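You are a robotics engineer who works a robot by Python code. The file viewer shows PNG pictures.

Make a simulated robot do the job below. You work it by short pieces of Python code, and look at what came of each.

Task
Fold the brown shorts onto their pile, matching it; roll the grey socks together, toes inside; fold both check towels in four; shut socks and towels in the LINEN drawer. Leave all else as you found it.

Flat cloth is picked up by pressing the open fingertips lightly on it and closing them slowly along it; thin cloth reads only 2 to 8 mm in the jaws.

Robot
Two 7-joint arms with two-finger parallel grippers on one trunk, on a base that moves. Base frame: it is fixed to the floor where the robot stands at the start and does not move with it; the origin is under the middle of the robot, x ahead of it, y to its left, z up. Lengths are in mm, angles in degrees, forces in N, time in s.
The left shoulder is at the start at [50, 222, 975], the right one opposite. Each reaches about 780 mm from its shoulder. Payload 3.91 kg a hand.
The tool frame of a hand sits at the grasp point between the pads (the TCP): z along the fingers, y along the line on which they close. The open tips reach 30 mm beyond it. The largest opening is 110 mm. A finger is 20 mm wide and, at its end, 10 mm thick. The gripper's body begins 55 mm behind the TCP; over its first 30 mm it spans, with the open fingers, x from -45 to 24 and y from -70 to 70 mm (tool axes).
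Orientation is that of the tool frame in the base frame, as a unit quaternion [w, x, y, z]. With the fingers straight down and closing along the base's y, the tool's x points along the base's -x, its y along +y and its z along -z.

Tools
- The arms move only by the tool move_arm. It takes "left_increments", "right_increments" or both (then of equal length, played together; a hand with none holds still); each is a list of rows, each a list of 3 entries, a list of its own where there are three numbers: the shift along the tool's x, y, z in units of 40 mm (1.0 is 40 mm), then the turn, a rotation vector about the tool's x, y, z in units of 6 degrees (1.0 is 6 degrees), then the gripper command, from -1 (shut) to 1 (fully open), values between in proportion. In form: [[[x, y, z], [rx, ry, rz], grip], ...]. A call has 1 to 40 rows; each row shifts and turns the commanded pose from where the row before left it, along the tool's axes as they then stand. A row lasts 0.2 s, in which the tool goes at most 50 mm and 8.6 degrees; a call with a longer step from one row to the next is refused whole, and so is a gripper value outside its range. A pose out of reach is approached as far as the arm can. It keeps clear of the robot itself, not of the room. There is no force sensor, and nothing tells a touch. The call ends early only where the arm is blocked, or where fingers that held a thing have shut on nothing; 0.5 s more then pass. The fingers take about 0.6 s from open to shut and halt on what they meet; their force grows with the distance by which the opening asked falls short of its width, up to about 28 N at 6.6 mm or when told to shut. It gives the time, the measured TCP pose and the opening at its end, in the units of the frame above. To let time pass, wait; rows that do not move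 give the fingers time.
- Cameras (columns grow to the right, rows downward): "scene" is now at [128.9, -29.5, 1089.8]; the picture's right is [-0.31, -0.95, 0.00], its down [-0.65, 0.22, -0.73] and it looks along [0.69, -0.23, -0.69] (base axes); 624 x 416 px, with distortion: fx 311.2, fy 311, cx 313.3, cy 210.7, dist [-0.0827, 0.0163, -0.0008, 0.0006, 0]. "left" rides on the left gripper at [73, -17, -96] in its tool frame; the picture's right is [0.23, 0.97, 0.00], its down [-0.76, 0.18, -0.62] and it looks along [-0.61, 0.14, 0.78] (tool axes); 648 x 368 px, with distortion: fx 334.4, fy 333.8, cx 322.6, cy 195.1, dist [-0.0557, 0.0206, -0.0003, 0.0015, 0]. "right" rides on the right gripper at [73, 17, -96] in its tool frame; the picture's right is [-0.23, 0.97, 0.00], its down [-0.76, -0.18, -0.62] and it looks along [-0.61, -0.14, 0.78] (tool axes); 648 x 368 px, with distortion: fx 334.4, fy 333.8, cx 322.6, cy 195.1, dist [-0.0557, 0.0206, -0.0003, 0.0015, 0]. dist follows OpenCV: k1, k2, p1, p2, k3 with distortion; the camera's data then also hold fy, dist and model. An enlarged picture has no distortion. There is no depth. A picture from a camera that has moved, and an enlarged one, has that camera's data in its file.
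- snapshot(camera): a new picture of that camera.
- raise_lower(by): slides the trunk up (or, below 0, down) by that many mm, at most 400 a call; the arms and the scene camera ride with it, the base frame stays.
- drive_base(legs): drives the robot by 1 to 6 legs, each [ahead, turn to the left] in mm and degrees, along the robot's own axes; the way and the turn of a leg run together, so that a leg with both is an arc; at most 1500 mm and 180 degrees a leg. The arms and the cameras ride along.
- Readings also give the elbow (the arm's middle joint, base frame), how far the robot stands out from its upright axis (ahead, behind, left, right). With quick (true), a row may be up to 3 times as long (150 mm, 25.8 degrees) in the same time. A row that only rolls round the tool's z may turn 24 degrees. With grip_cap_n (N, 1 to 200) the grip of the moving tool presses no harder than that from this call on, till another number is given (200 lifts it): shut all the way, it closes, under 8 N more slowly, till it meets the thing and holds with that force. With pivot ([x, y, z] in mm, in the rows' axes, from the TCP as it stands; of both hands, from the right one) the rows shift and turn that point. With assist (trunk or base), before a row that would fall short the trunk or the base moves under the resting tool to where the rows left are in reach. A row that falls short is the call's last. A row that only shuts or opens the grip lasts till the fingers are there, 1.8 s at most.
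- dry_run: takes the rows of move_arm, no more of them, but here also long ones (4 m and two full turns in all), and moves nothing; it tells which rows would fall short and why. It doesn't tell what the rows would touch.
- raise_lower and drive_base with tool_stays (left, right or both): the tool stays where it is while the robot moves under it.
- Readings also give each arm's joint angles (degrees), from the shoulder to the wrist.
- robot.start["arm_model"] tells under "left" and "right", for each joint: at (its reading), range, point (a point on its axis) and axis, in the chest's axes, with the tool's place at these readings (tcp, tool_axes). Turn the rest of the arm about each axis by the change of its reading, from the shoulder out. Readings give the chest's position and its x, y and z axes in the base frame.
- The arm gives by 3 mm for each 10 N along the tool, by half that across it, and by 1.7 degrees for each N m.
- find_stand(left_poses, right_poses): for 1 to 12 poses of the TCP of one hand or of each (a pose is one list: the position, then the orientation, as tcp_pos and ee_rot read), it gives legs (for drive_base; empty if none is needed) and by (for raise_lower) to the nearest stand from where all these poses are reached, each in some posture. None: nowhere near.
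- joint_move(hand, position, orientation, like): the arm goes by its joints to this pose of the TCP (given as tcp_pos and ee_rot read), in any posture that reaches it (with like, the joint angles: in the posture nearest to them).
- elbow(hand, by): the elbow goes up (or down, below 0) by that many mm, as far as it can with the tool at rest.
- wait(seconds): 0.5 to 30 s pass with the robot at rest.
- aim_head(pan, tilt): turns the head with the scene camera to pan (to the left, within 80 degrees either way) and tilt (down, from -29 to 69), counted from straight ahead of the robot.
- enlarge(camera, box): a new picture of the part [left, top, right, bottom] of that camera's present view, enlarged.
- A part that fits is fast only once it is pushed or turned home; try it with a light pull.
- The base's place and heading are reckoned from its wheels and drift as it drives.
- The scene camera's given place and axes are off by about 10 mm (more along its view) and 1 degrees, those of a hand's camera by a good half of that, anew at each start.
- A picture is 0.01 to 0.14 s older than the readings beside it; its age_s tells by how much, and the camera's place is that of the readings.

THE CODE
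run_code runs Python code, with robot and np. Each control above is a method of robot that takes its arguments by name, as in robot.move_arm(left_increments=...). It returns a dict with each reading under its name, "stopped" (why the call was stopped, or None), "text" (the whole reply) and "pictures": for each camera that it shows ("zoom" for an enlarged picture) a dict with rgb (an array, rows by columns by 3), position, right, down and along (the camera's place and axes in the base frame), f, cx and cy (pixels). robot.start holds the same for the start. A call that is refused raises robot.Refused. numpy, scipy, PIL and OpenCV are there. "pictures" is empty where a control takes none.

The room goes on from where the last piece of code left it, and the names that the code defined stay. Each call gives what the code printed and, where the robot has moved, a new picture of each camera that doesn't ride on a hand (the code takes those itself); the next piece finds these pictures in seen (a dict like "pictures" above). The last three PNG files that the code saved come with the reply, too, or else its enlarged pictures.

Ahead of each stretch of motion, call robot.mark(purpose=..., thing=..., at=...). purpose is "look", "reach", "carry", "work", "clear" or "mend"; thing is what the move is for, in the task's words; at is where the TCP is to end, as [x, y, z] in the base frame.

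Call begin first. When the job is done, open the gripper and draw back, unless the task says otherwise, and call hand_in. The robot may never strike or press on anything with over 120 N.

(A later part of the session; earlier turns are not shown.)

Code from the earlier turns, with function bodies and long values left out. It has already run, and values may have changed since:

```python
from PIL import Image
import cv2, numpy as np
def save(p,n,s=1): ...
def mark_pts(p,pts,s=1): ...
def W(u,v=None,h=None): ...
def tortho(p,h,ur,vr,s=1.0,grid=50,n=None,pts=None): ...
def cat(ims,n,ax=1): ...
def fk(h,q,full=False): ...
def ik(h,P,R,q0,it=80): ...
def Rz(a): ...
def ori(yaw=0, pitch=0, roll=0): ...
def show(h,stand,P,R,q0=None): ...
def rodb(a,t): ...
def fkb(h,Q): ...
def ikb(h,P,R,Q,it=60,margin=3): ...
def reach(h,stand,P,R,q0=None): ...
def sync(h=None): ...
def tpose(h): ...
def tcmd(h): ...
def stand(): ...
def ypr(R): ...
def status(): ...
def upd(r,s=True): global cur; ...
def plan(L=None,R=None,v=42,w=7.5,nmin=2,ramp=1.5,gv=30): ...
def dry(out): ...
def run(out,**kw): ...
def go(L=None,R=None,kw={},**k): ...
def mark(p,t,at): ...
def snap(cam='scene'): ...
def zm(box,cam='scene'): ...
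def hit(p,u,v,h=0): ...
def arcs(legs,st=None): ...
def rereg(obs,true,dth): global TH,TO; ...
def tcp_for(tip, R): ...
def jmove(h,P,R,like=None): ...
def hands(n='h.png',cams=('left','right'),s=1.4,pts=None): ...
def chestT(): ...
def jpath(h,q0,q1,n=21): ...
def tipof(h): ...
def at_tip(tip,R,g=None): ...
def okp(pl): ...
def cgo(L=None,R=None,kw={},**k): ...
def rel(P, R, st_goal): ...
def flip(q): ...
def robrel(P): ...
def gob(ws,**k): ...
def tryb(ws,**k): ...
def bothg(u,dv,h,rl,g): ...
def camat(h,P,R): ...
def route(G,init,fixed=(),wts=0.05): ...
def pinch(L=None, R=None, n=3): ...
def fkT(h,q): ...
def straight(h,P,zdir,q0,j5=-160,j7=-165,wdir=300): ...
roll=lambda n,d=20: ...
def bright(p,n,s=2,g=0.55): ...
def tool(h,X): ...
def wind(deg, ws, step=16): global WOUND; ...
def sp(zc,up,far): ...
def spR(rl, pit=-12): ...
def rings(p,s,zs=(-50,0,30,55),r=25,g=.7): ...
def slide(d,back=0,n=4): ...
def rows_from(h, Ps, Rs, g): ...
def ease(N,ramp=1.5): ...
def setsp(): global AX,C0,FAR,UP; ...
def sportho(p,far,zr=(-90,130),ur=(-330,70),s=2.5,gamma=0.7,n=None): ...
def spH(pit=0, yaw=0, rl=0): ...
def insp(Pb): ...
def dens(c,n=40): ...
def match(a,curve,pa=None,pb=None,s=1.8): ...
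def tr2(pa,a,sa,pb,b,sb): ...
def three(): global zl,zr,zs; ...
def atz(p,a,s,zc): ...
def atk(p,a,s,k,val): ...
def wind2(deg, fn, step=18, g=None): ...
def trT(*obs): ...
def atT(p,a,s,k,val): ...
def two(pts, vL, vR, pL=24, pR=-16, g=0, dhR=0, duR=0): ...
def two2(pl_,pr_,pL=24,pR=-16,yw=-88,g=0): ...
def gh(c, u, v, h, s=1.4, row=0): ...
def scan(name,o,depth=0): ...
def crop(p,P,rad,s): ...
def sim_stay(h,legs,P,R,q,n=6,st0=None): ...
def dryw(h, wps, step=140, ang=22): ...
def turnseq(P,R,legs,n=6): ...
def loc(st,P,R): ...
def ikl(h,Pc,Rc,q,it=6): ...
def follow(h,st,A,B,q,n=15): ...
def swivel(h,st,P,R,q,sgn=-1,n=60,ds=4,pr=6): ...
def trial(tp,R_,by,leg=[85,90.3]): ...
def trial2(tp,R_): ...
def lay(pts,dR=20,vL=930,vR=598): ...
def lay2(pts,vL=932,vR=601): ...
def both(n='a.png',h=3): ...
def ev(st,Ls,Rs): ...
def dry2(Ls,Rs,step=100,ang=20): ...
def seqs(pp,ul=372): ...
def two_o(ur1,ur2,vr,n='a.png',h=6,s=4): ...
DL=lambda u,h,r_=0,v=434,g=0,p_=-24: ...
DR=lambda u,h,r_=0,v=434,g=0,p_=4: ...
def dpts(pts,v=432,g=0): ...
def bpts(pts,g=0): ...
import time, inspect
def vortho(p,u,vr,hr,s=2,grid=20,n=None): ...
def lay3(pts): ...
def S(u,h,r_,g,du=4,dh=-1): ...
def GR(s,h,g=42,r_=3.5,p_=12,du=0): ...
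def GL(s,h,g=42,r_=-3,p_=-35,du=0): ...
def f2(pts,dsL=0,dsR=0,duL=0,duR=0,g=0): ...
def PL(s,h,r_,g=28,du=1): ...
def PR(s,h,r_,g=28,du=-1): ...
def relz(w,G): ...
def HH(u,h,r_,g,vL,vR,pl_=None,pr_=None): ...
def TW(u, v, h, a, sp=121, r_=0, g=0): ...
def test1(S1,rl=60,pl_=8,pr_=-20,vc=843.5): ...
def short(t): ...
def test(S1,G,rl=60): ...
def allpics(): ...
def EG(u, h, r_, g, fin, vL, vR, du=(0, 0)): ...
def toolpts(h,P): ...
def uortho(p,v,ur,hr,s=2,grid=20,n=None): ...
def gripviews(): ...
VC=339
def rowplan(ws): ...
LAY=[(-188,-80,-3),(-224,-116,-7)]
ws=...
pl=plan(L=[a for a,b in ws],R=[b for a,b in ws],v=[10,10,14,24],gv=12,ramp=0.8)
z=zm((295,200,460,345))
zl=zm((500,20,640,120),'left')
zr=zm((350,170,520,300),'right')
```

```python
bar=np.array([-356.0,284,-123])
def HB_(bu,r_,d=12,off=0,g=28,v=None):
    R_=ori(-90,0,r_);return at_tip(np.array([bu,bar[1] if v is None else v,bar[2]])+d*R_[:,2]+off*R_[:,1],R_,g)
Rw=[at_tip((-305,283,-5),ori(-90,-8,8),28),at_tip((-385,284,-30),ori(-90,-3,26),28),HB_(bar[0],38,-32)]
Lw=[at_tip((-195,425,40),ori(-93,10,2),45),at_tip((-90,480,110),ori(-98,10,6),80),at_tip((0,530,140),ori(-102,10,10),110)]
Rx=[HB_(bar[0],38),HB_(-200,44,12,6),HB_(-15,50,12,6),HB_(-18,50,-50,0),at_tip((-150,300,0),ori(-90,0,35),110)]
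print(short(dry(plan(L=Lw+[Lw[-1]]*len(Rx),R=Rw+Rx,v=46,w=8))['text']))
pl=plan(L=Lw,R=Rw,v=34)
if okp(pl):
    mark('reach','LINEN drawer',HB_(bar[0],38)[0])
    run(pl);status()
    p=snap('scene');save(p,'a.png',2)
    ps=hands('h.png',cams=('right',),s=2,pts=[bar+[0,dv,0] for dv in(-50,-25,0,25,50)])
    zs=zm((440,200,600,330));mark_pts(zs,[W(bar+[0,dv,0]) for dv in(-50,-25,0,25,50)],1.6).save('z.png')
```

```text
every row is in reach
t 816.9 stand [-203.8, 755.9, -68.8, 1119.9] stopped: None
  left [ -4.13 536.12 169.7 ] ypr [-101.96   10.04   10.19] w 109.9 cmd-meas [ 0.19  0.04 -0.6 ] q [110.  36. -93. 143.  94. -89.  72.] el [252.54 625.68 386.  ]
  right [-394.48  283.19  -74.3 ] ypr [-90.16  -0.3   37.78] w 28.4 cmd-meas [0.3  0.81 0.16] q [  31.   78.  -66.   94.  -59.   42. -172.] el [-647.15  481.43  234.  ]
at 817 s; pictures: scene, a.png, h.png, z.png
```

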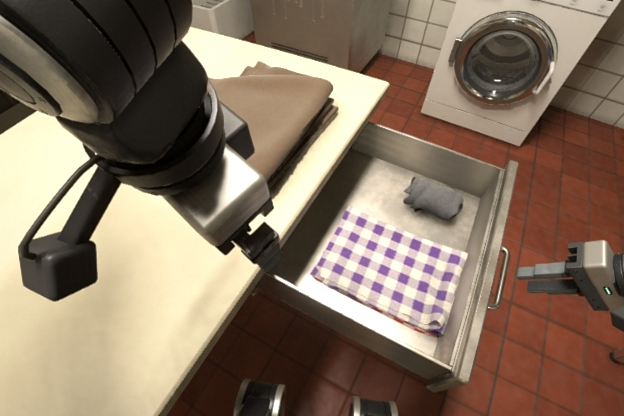

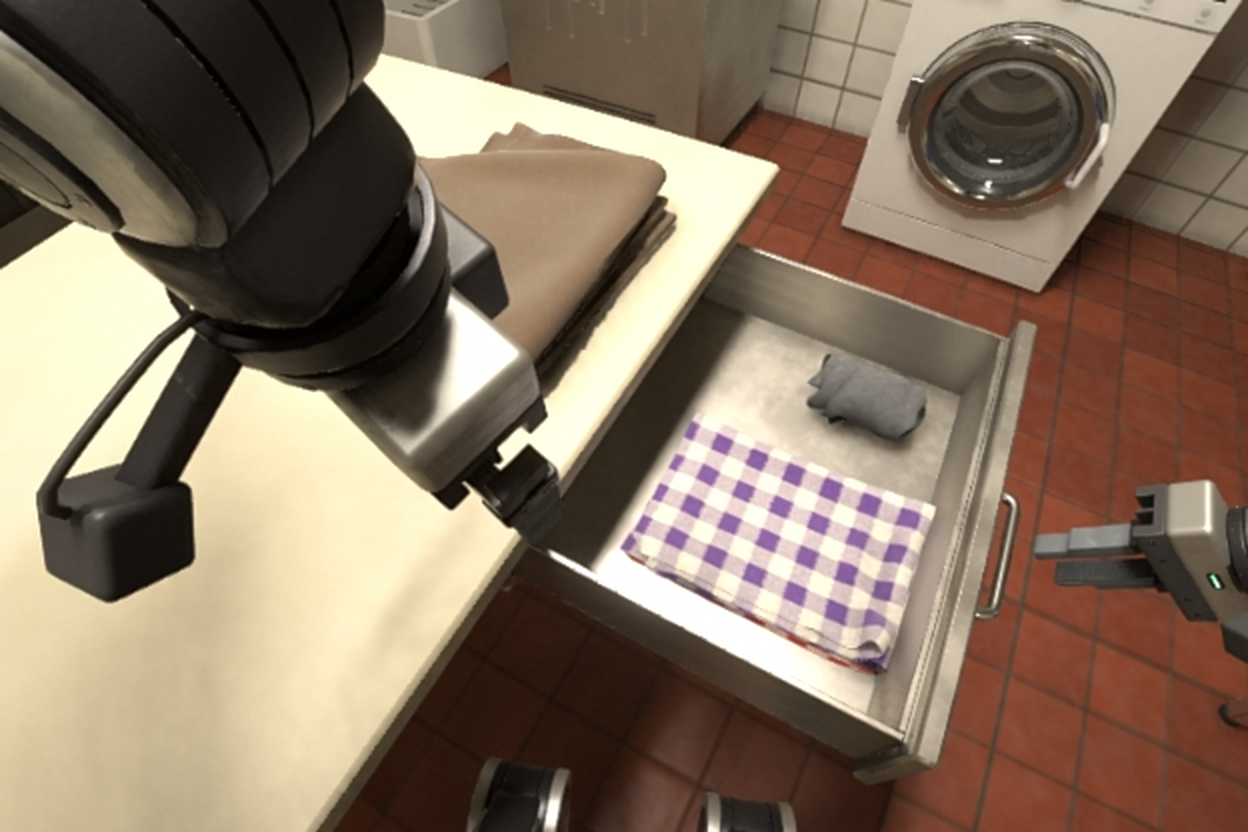

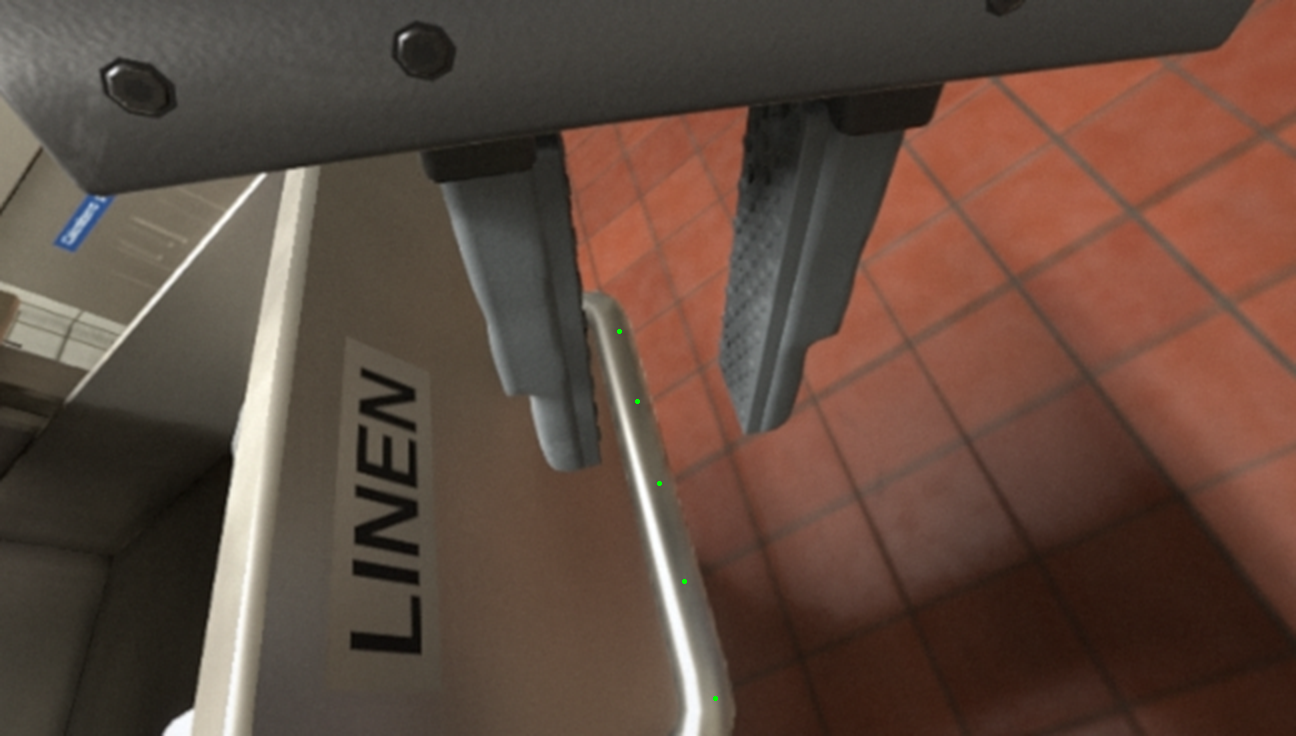

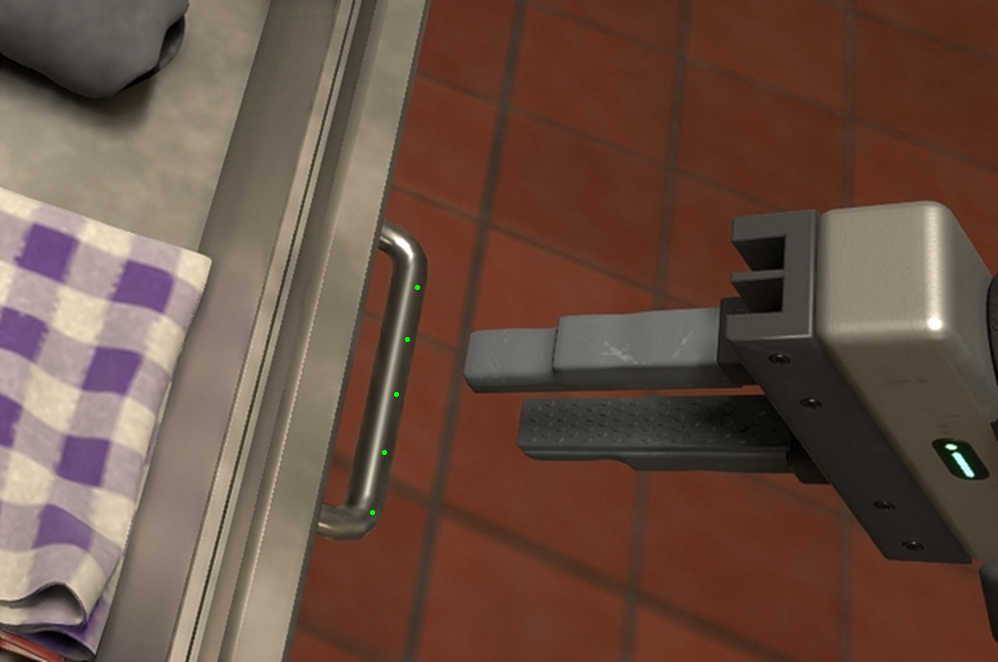

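```python
bar=np.array([-353.5,283,-123])
pl=plan(R=[HB_(bar[0],38,13,1)],v=14)
if okp(pl):
    run(pl);status()
    pl=plan(R=[HB_(bar[0]+10,38,13,6),HB_(-200,44,13,6.5),HB_(-36,50,13,6.5)],v=[8,22,22],ramp=3)
    if okp(pl):
        mark('work','LINEN drawer',HB_(-15,50,13,6.5)[0])
        run(pl);status()
    ps=hands('h.png',cams=('right',),s=2,pts=[np.array([-36,283,-123])+[0,dv,0] for dv in(-50,-25,0,25,50)])
    zs=zm((240,100,440,320));save(zs,'z.png',1.8)
```

```text
t 818.2 stand [-203.8, 755.9, -68.8, 1119.9] stopped: None
  left [ -4.22 536.1  169.7 ] ypr [-101.96   10.04   10.19] w 109.9 cmd-meas [ 0.29  0.06 -0.6 ] q [110.  36. -93. 143.  94. -89.  72.] el [252.54 625.68 386.  ]
  right [-363.56  283.09 -109.1 ] ypr [-90.16  -0.3   37.78] w 28.4 cmd-meas [ 0.39 -0.09  0.11] q [  31.   70.  -67.   90.  -64.   39. -169.] el [-628.73  469.51  203.  ]
t 822.3 stand [-203.8, 755.9, -68.8, 1119.4] stopped: None
  left [ -4.29 535.89 169.6 ] ypr [-101.96   10.04   10.19] w 109.9 cmd-meas [ 0.35  0.27 -0.5 ] q [110.  36. -93. 143.  94. -89.  72.] el [252.54 625.68 385.  ]
  right [ -45.    283.73 -107.9 ] ypr [-89.82   0.09  49.61] w 29.4 cmd-meas [ 0.16 -0.73  0.81] q [  46.   27.  -76.   73.  -90.   30. -136.] el [-435.26  399.8   114.  ]
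at 822 s; pictures: scene, h.png, z.png
```

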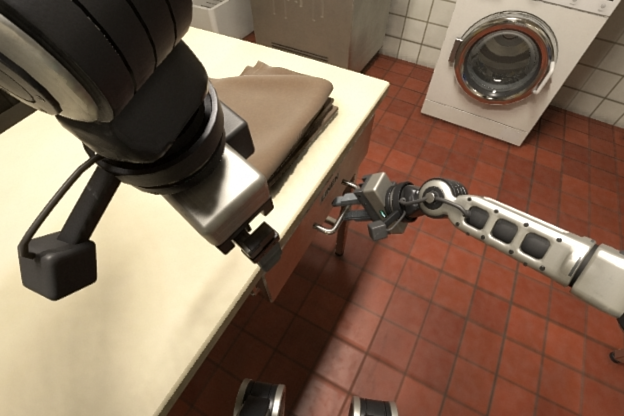

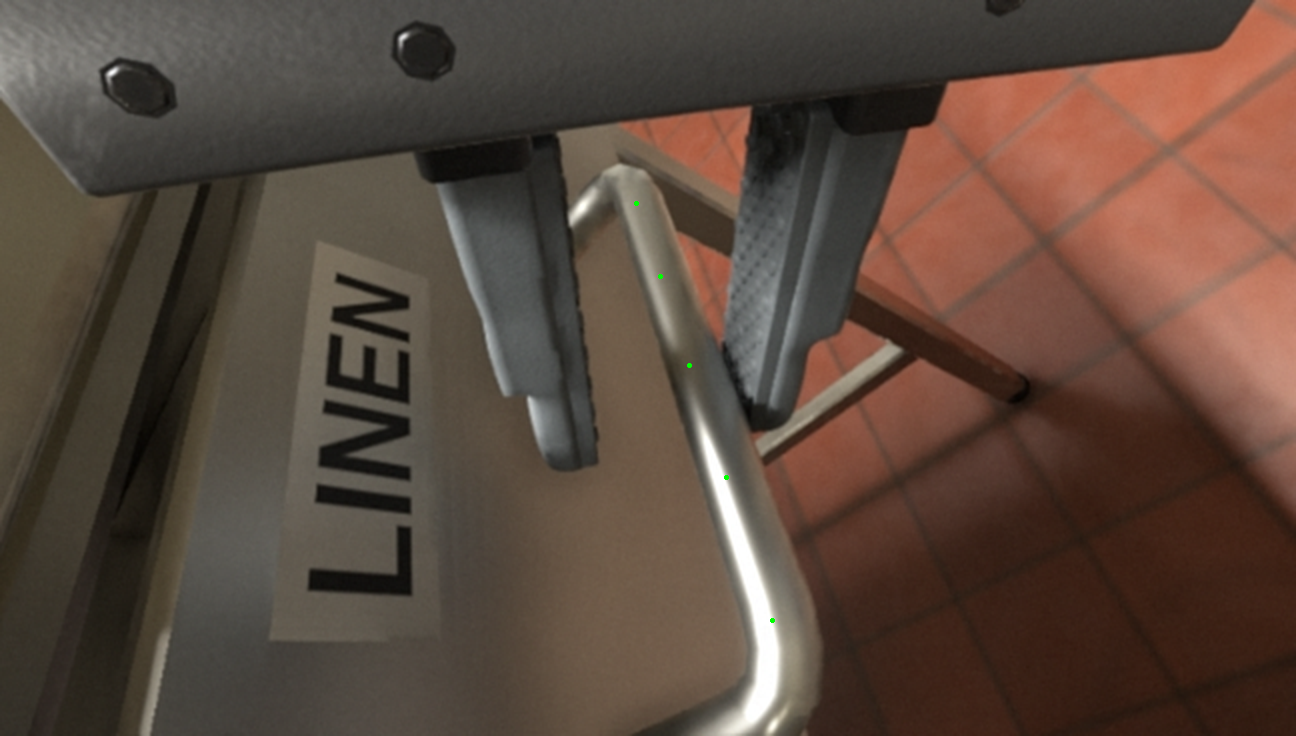

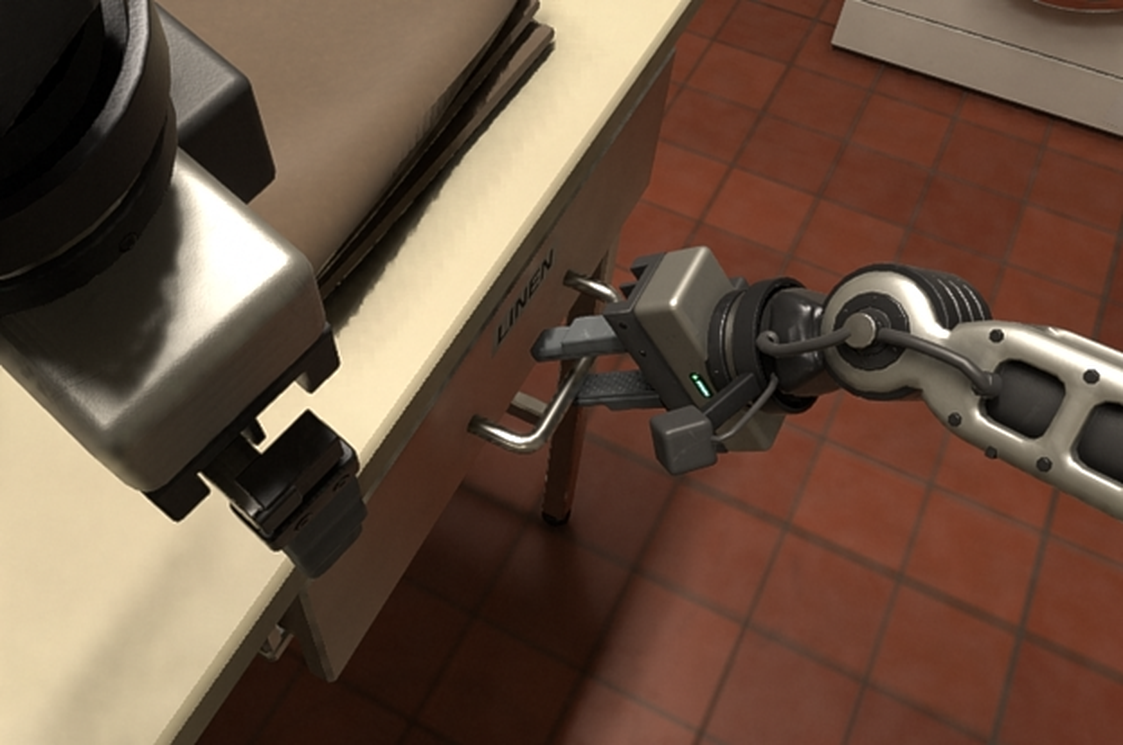

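```python
pl=plan(R=[HB_(-11,50,13,6.5)],v=6,ramp=1)
if okp(pl):
    run(pl);status()
    ps=hands('h.png',cams=('right',),s=2,pts=[np.array([-15.5,283,-123])+[0,dv,0] for dv in(-50,-25,0,25,50)])
    zs=zm((240,100,440,320));save(zs,'z.png',1.8)
```

```text
t 823.8 stand [-203.9, 755.9, -68.8, 1119.4] stopped: None
  left [ -4.78 535.8  169.6 ] ypr [-101.96   10.04   10.19] w 109.9 cmd-meas [ 0.84  0.36 -0.5 ] q [110.  36. -93. 143.  94. -89.  72.] el [252.54 625.68 385.  ]
  right [ -24.68  282.63 -108.6 ] ypr [-90.05  -0.07  49.16] w 30.0 cmd-meas [4.84 0.37 1.51] q [  48.   23.  -77.   70.  -91.   30. -135.] el [-414.51  397.45  114.  ]
at 824 s; pictures: scene, h.png, z.png
```

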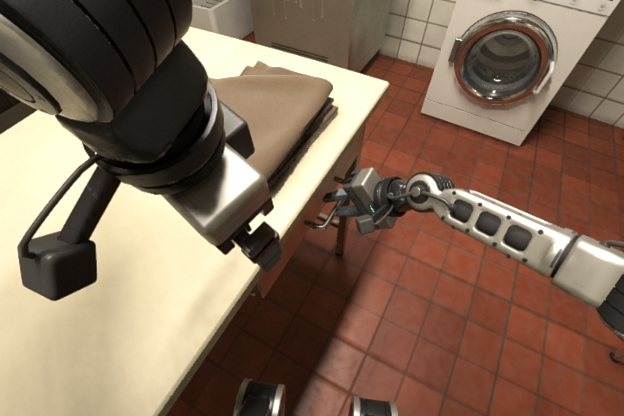

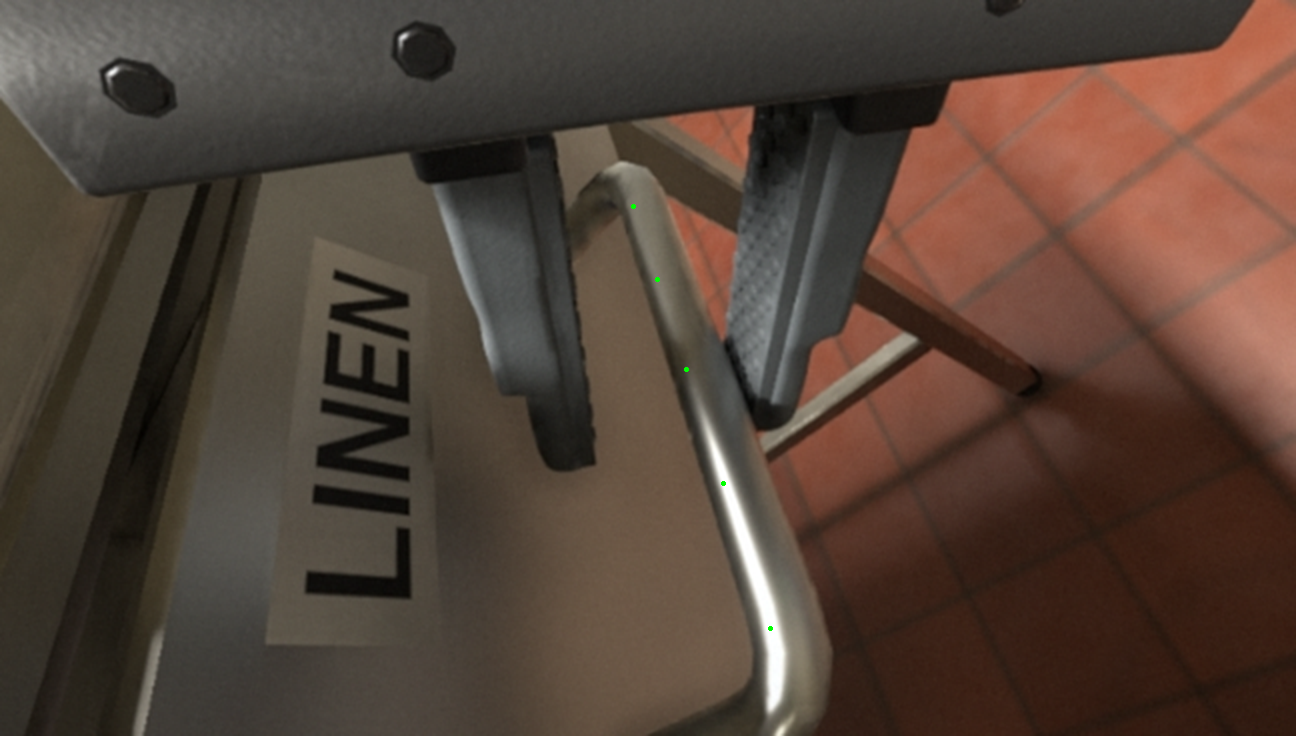

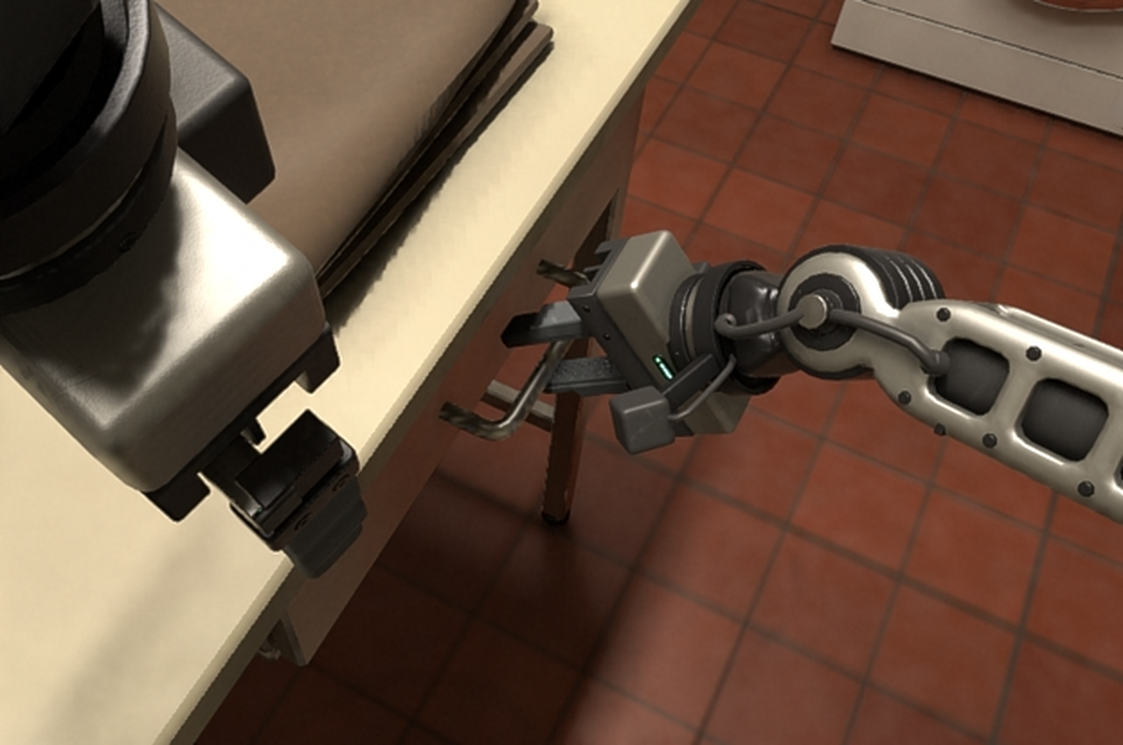

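```python
Rw=[HB_(-17,50,6,2),HB_(-17,50,-40,0,34),at_tip((-150,300,-20),ori(-90,0,38),110)]
pl=plan(R=Rw,v=[10,24,34])
if okp(pl):
    mark('clear','LINEN drawer',Rw[-1][0])
    run(pl);status()
    time.sleep(1)
    p=snap('scene');save(p,'a.png',2)
    ps=hands('h.png',s=1.5,pts=[np.array([-17,283,-123])+[0,dv,0] for dv in(-50,0,50)])
    zs=zm((110,40,440,320));save(zs,'z.png',1.8)
```

```text
t 826.2 stand [-203.8, 755.9, -68.8, 1119.4] stopped: None
  left [ -4.22 536.1  169.6 ] ypr [-101.96   10.04   10.19] w 109.9 cmd-meas [ 0.29  0.06 -0.5 ] q [110.  36. -93. 143.  94. -89.  72.] el [252.54 625.68 385.  ]
  right [-169.31  300.2     3.9 ] ypr [-89.99   0.18  37.89] w 109.9 cmd-meas [ 0.84 -0.2  -0.26] q [  57.   54.  -77.  108.  -99.   46. -112.] el [-553.77  397.7   200.  ]
at 826 s; pictures: scene, a.png, h.png, z.png
```

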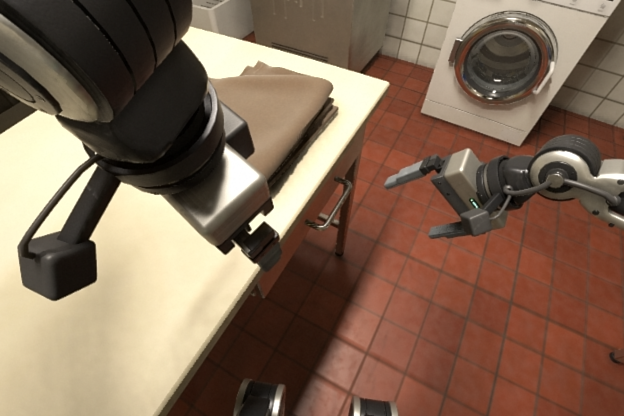

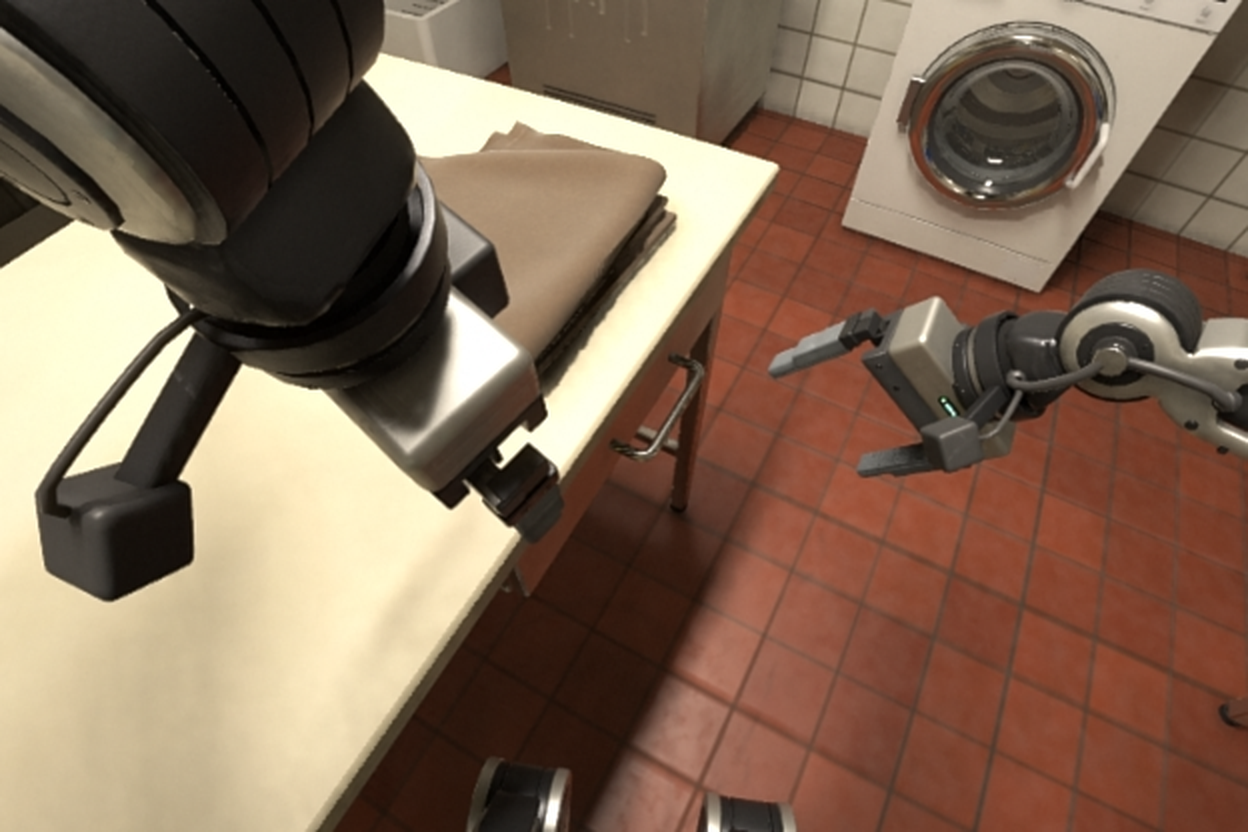

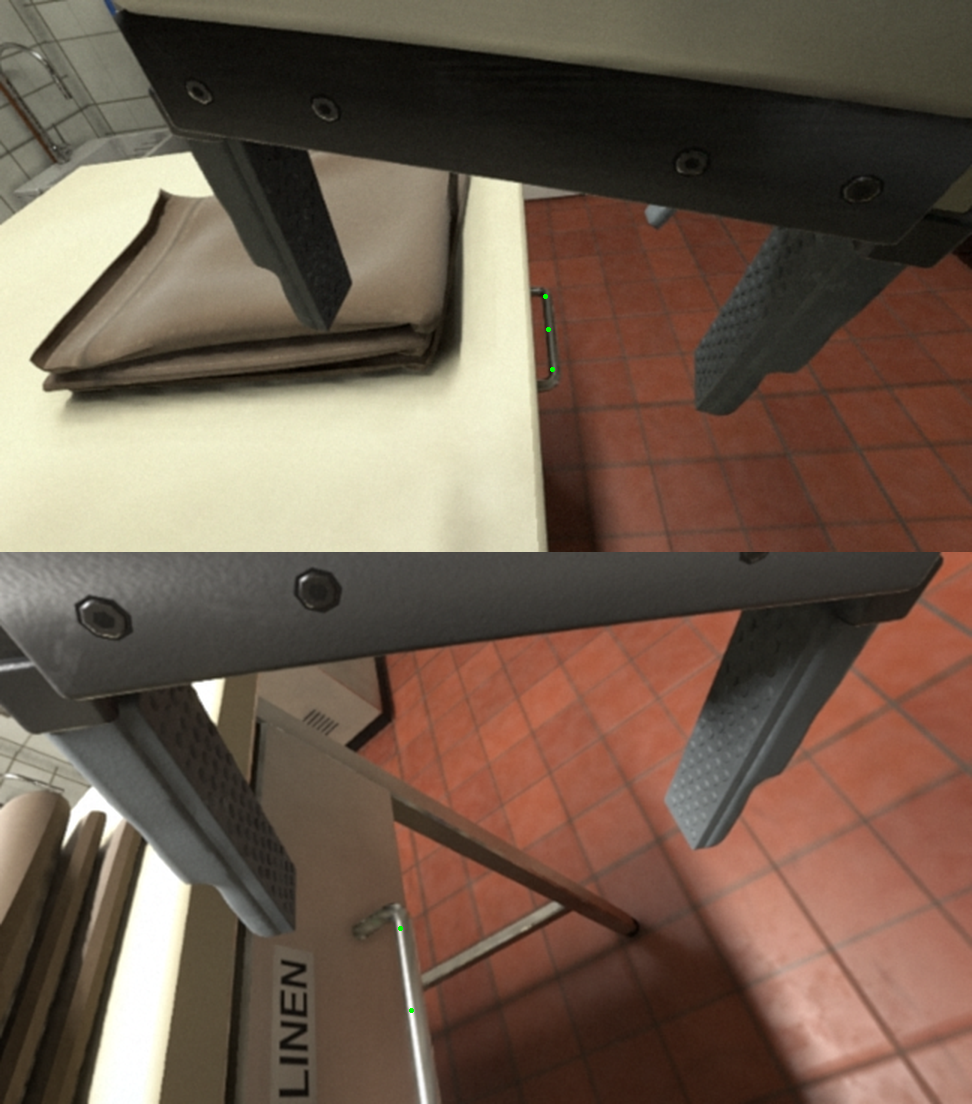

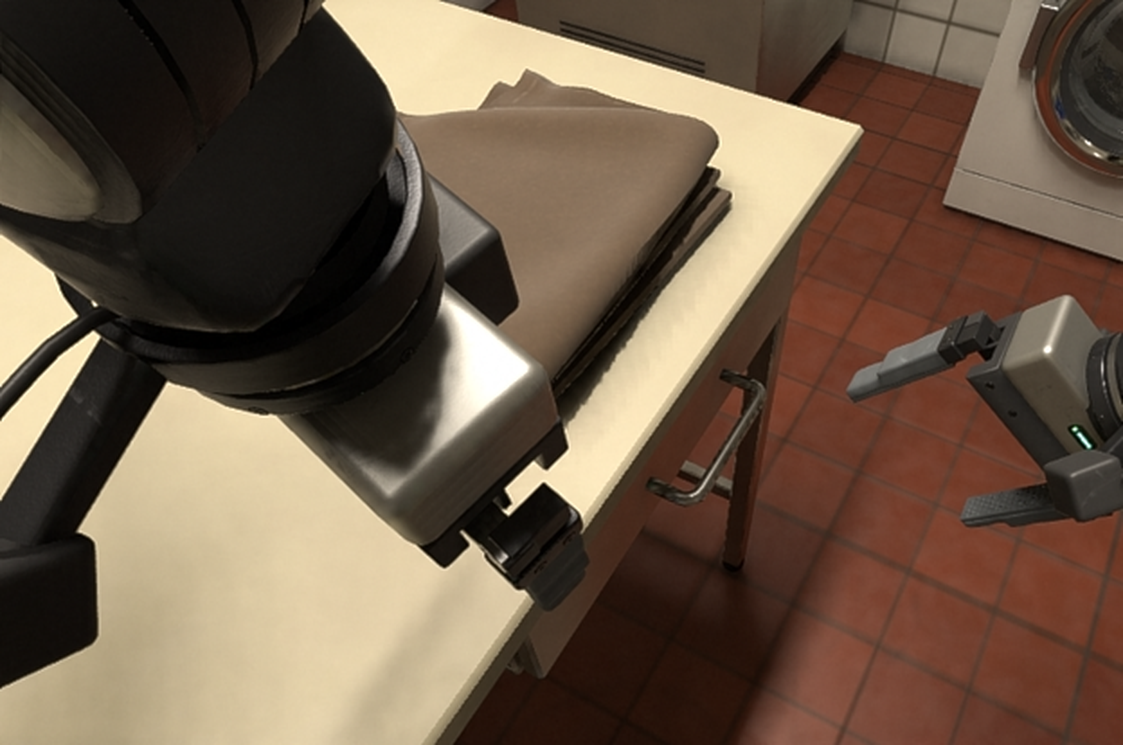

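Request:
hand_in()

```text
Handed in.
```

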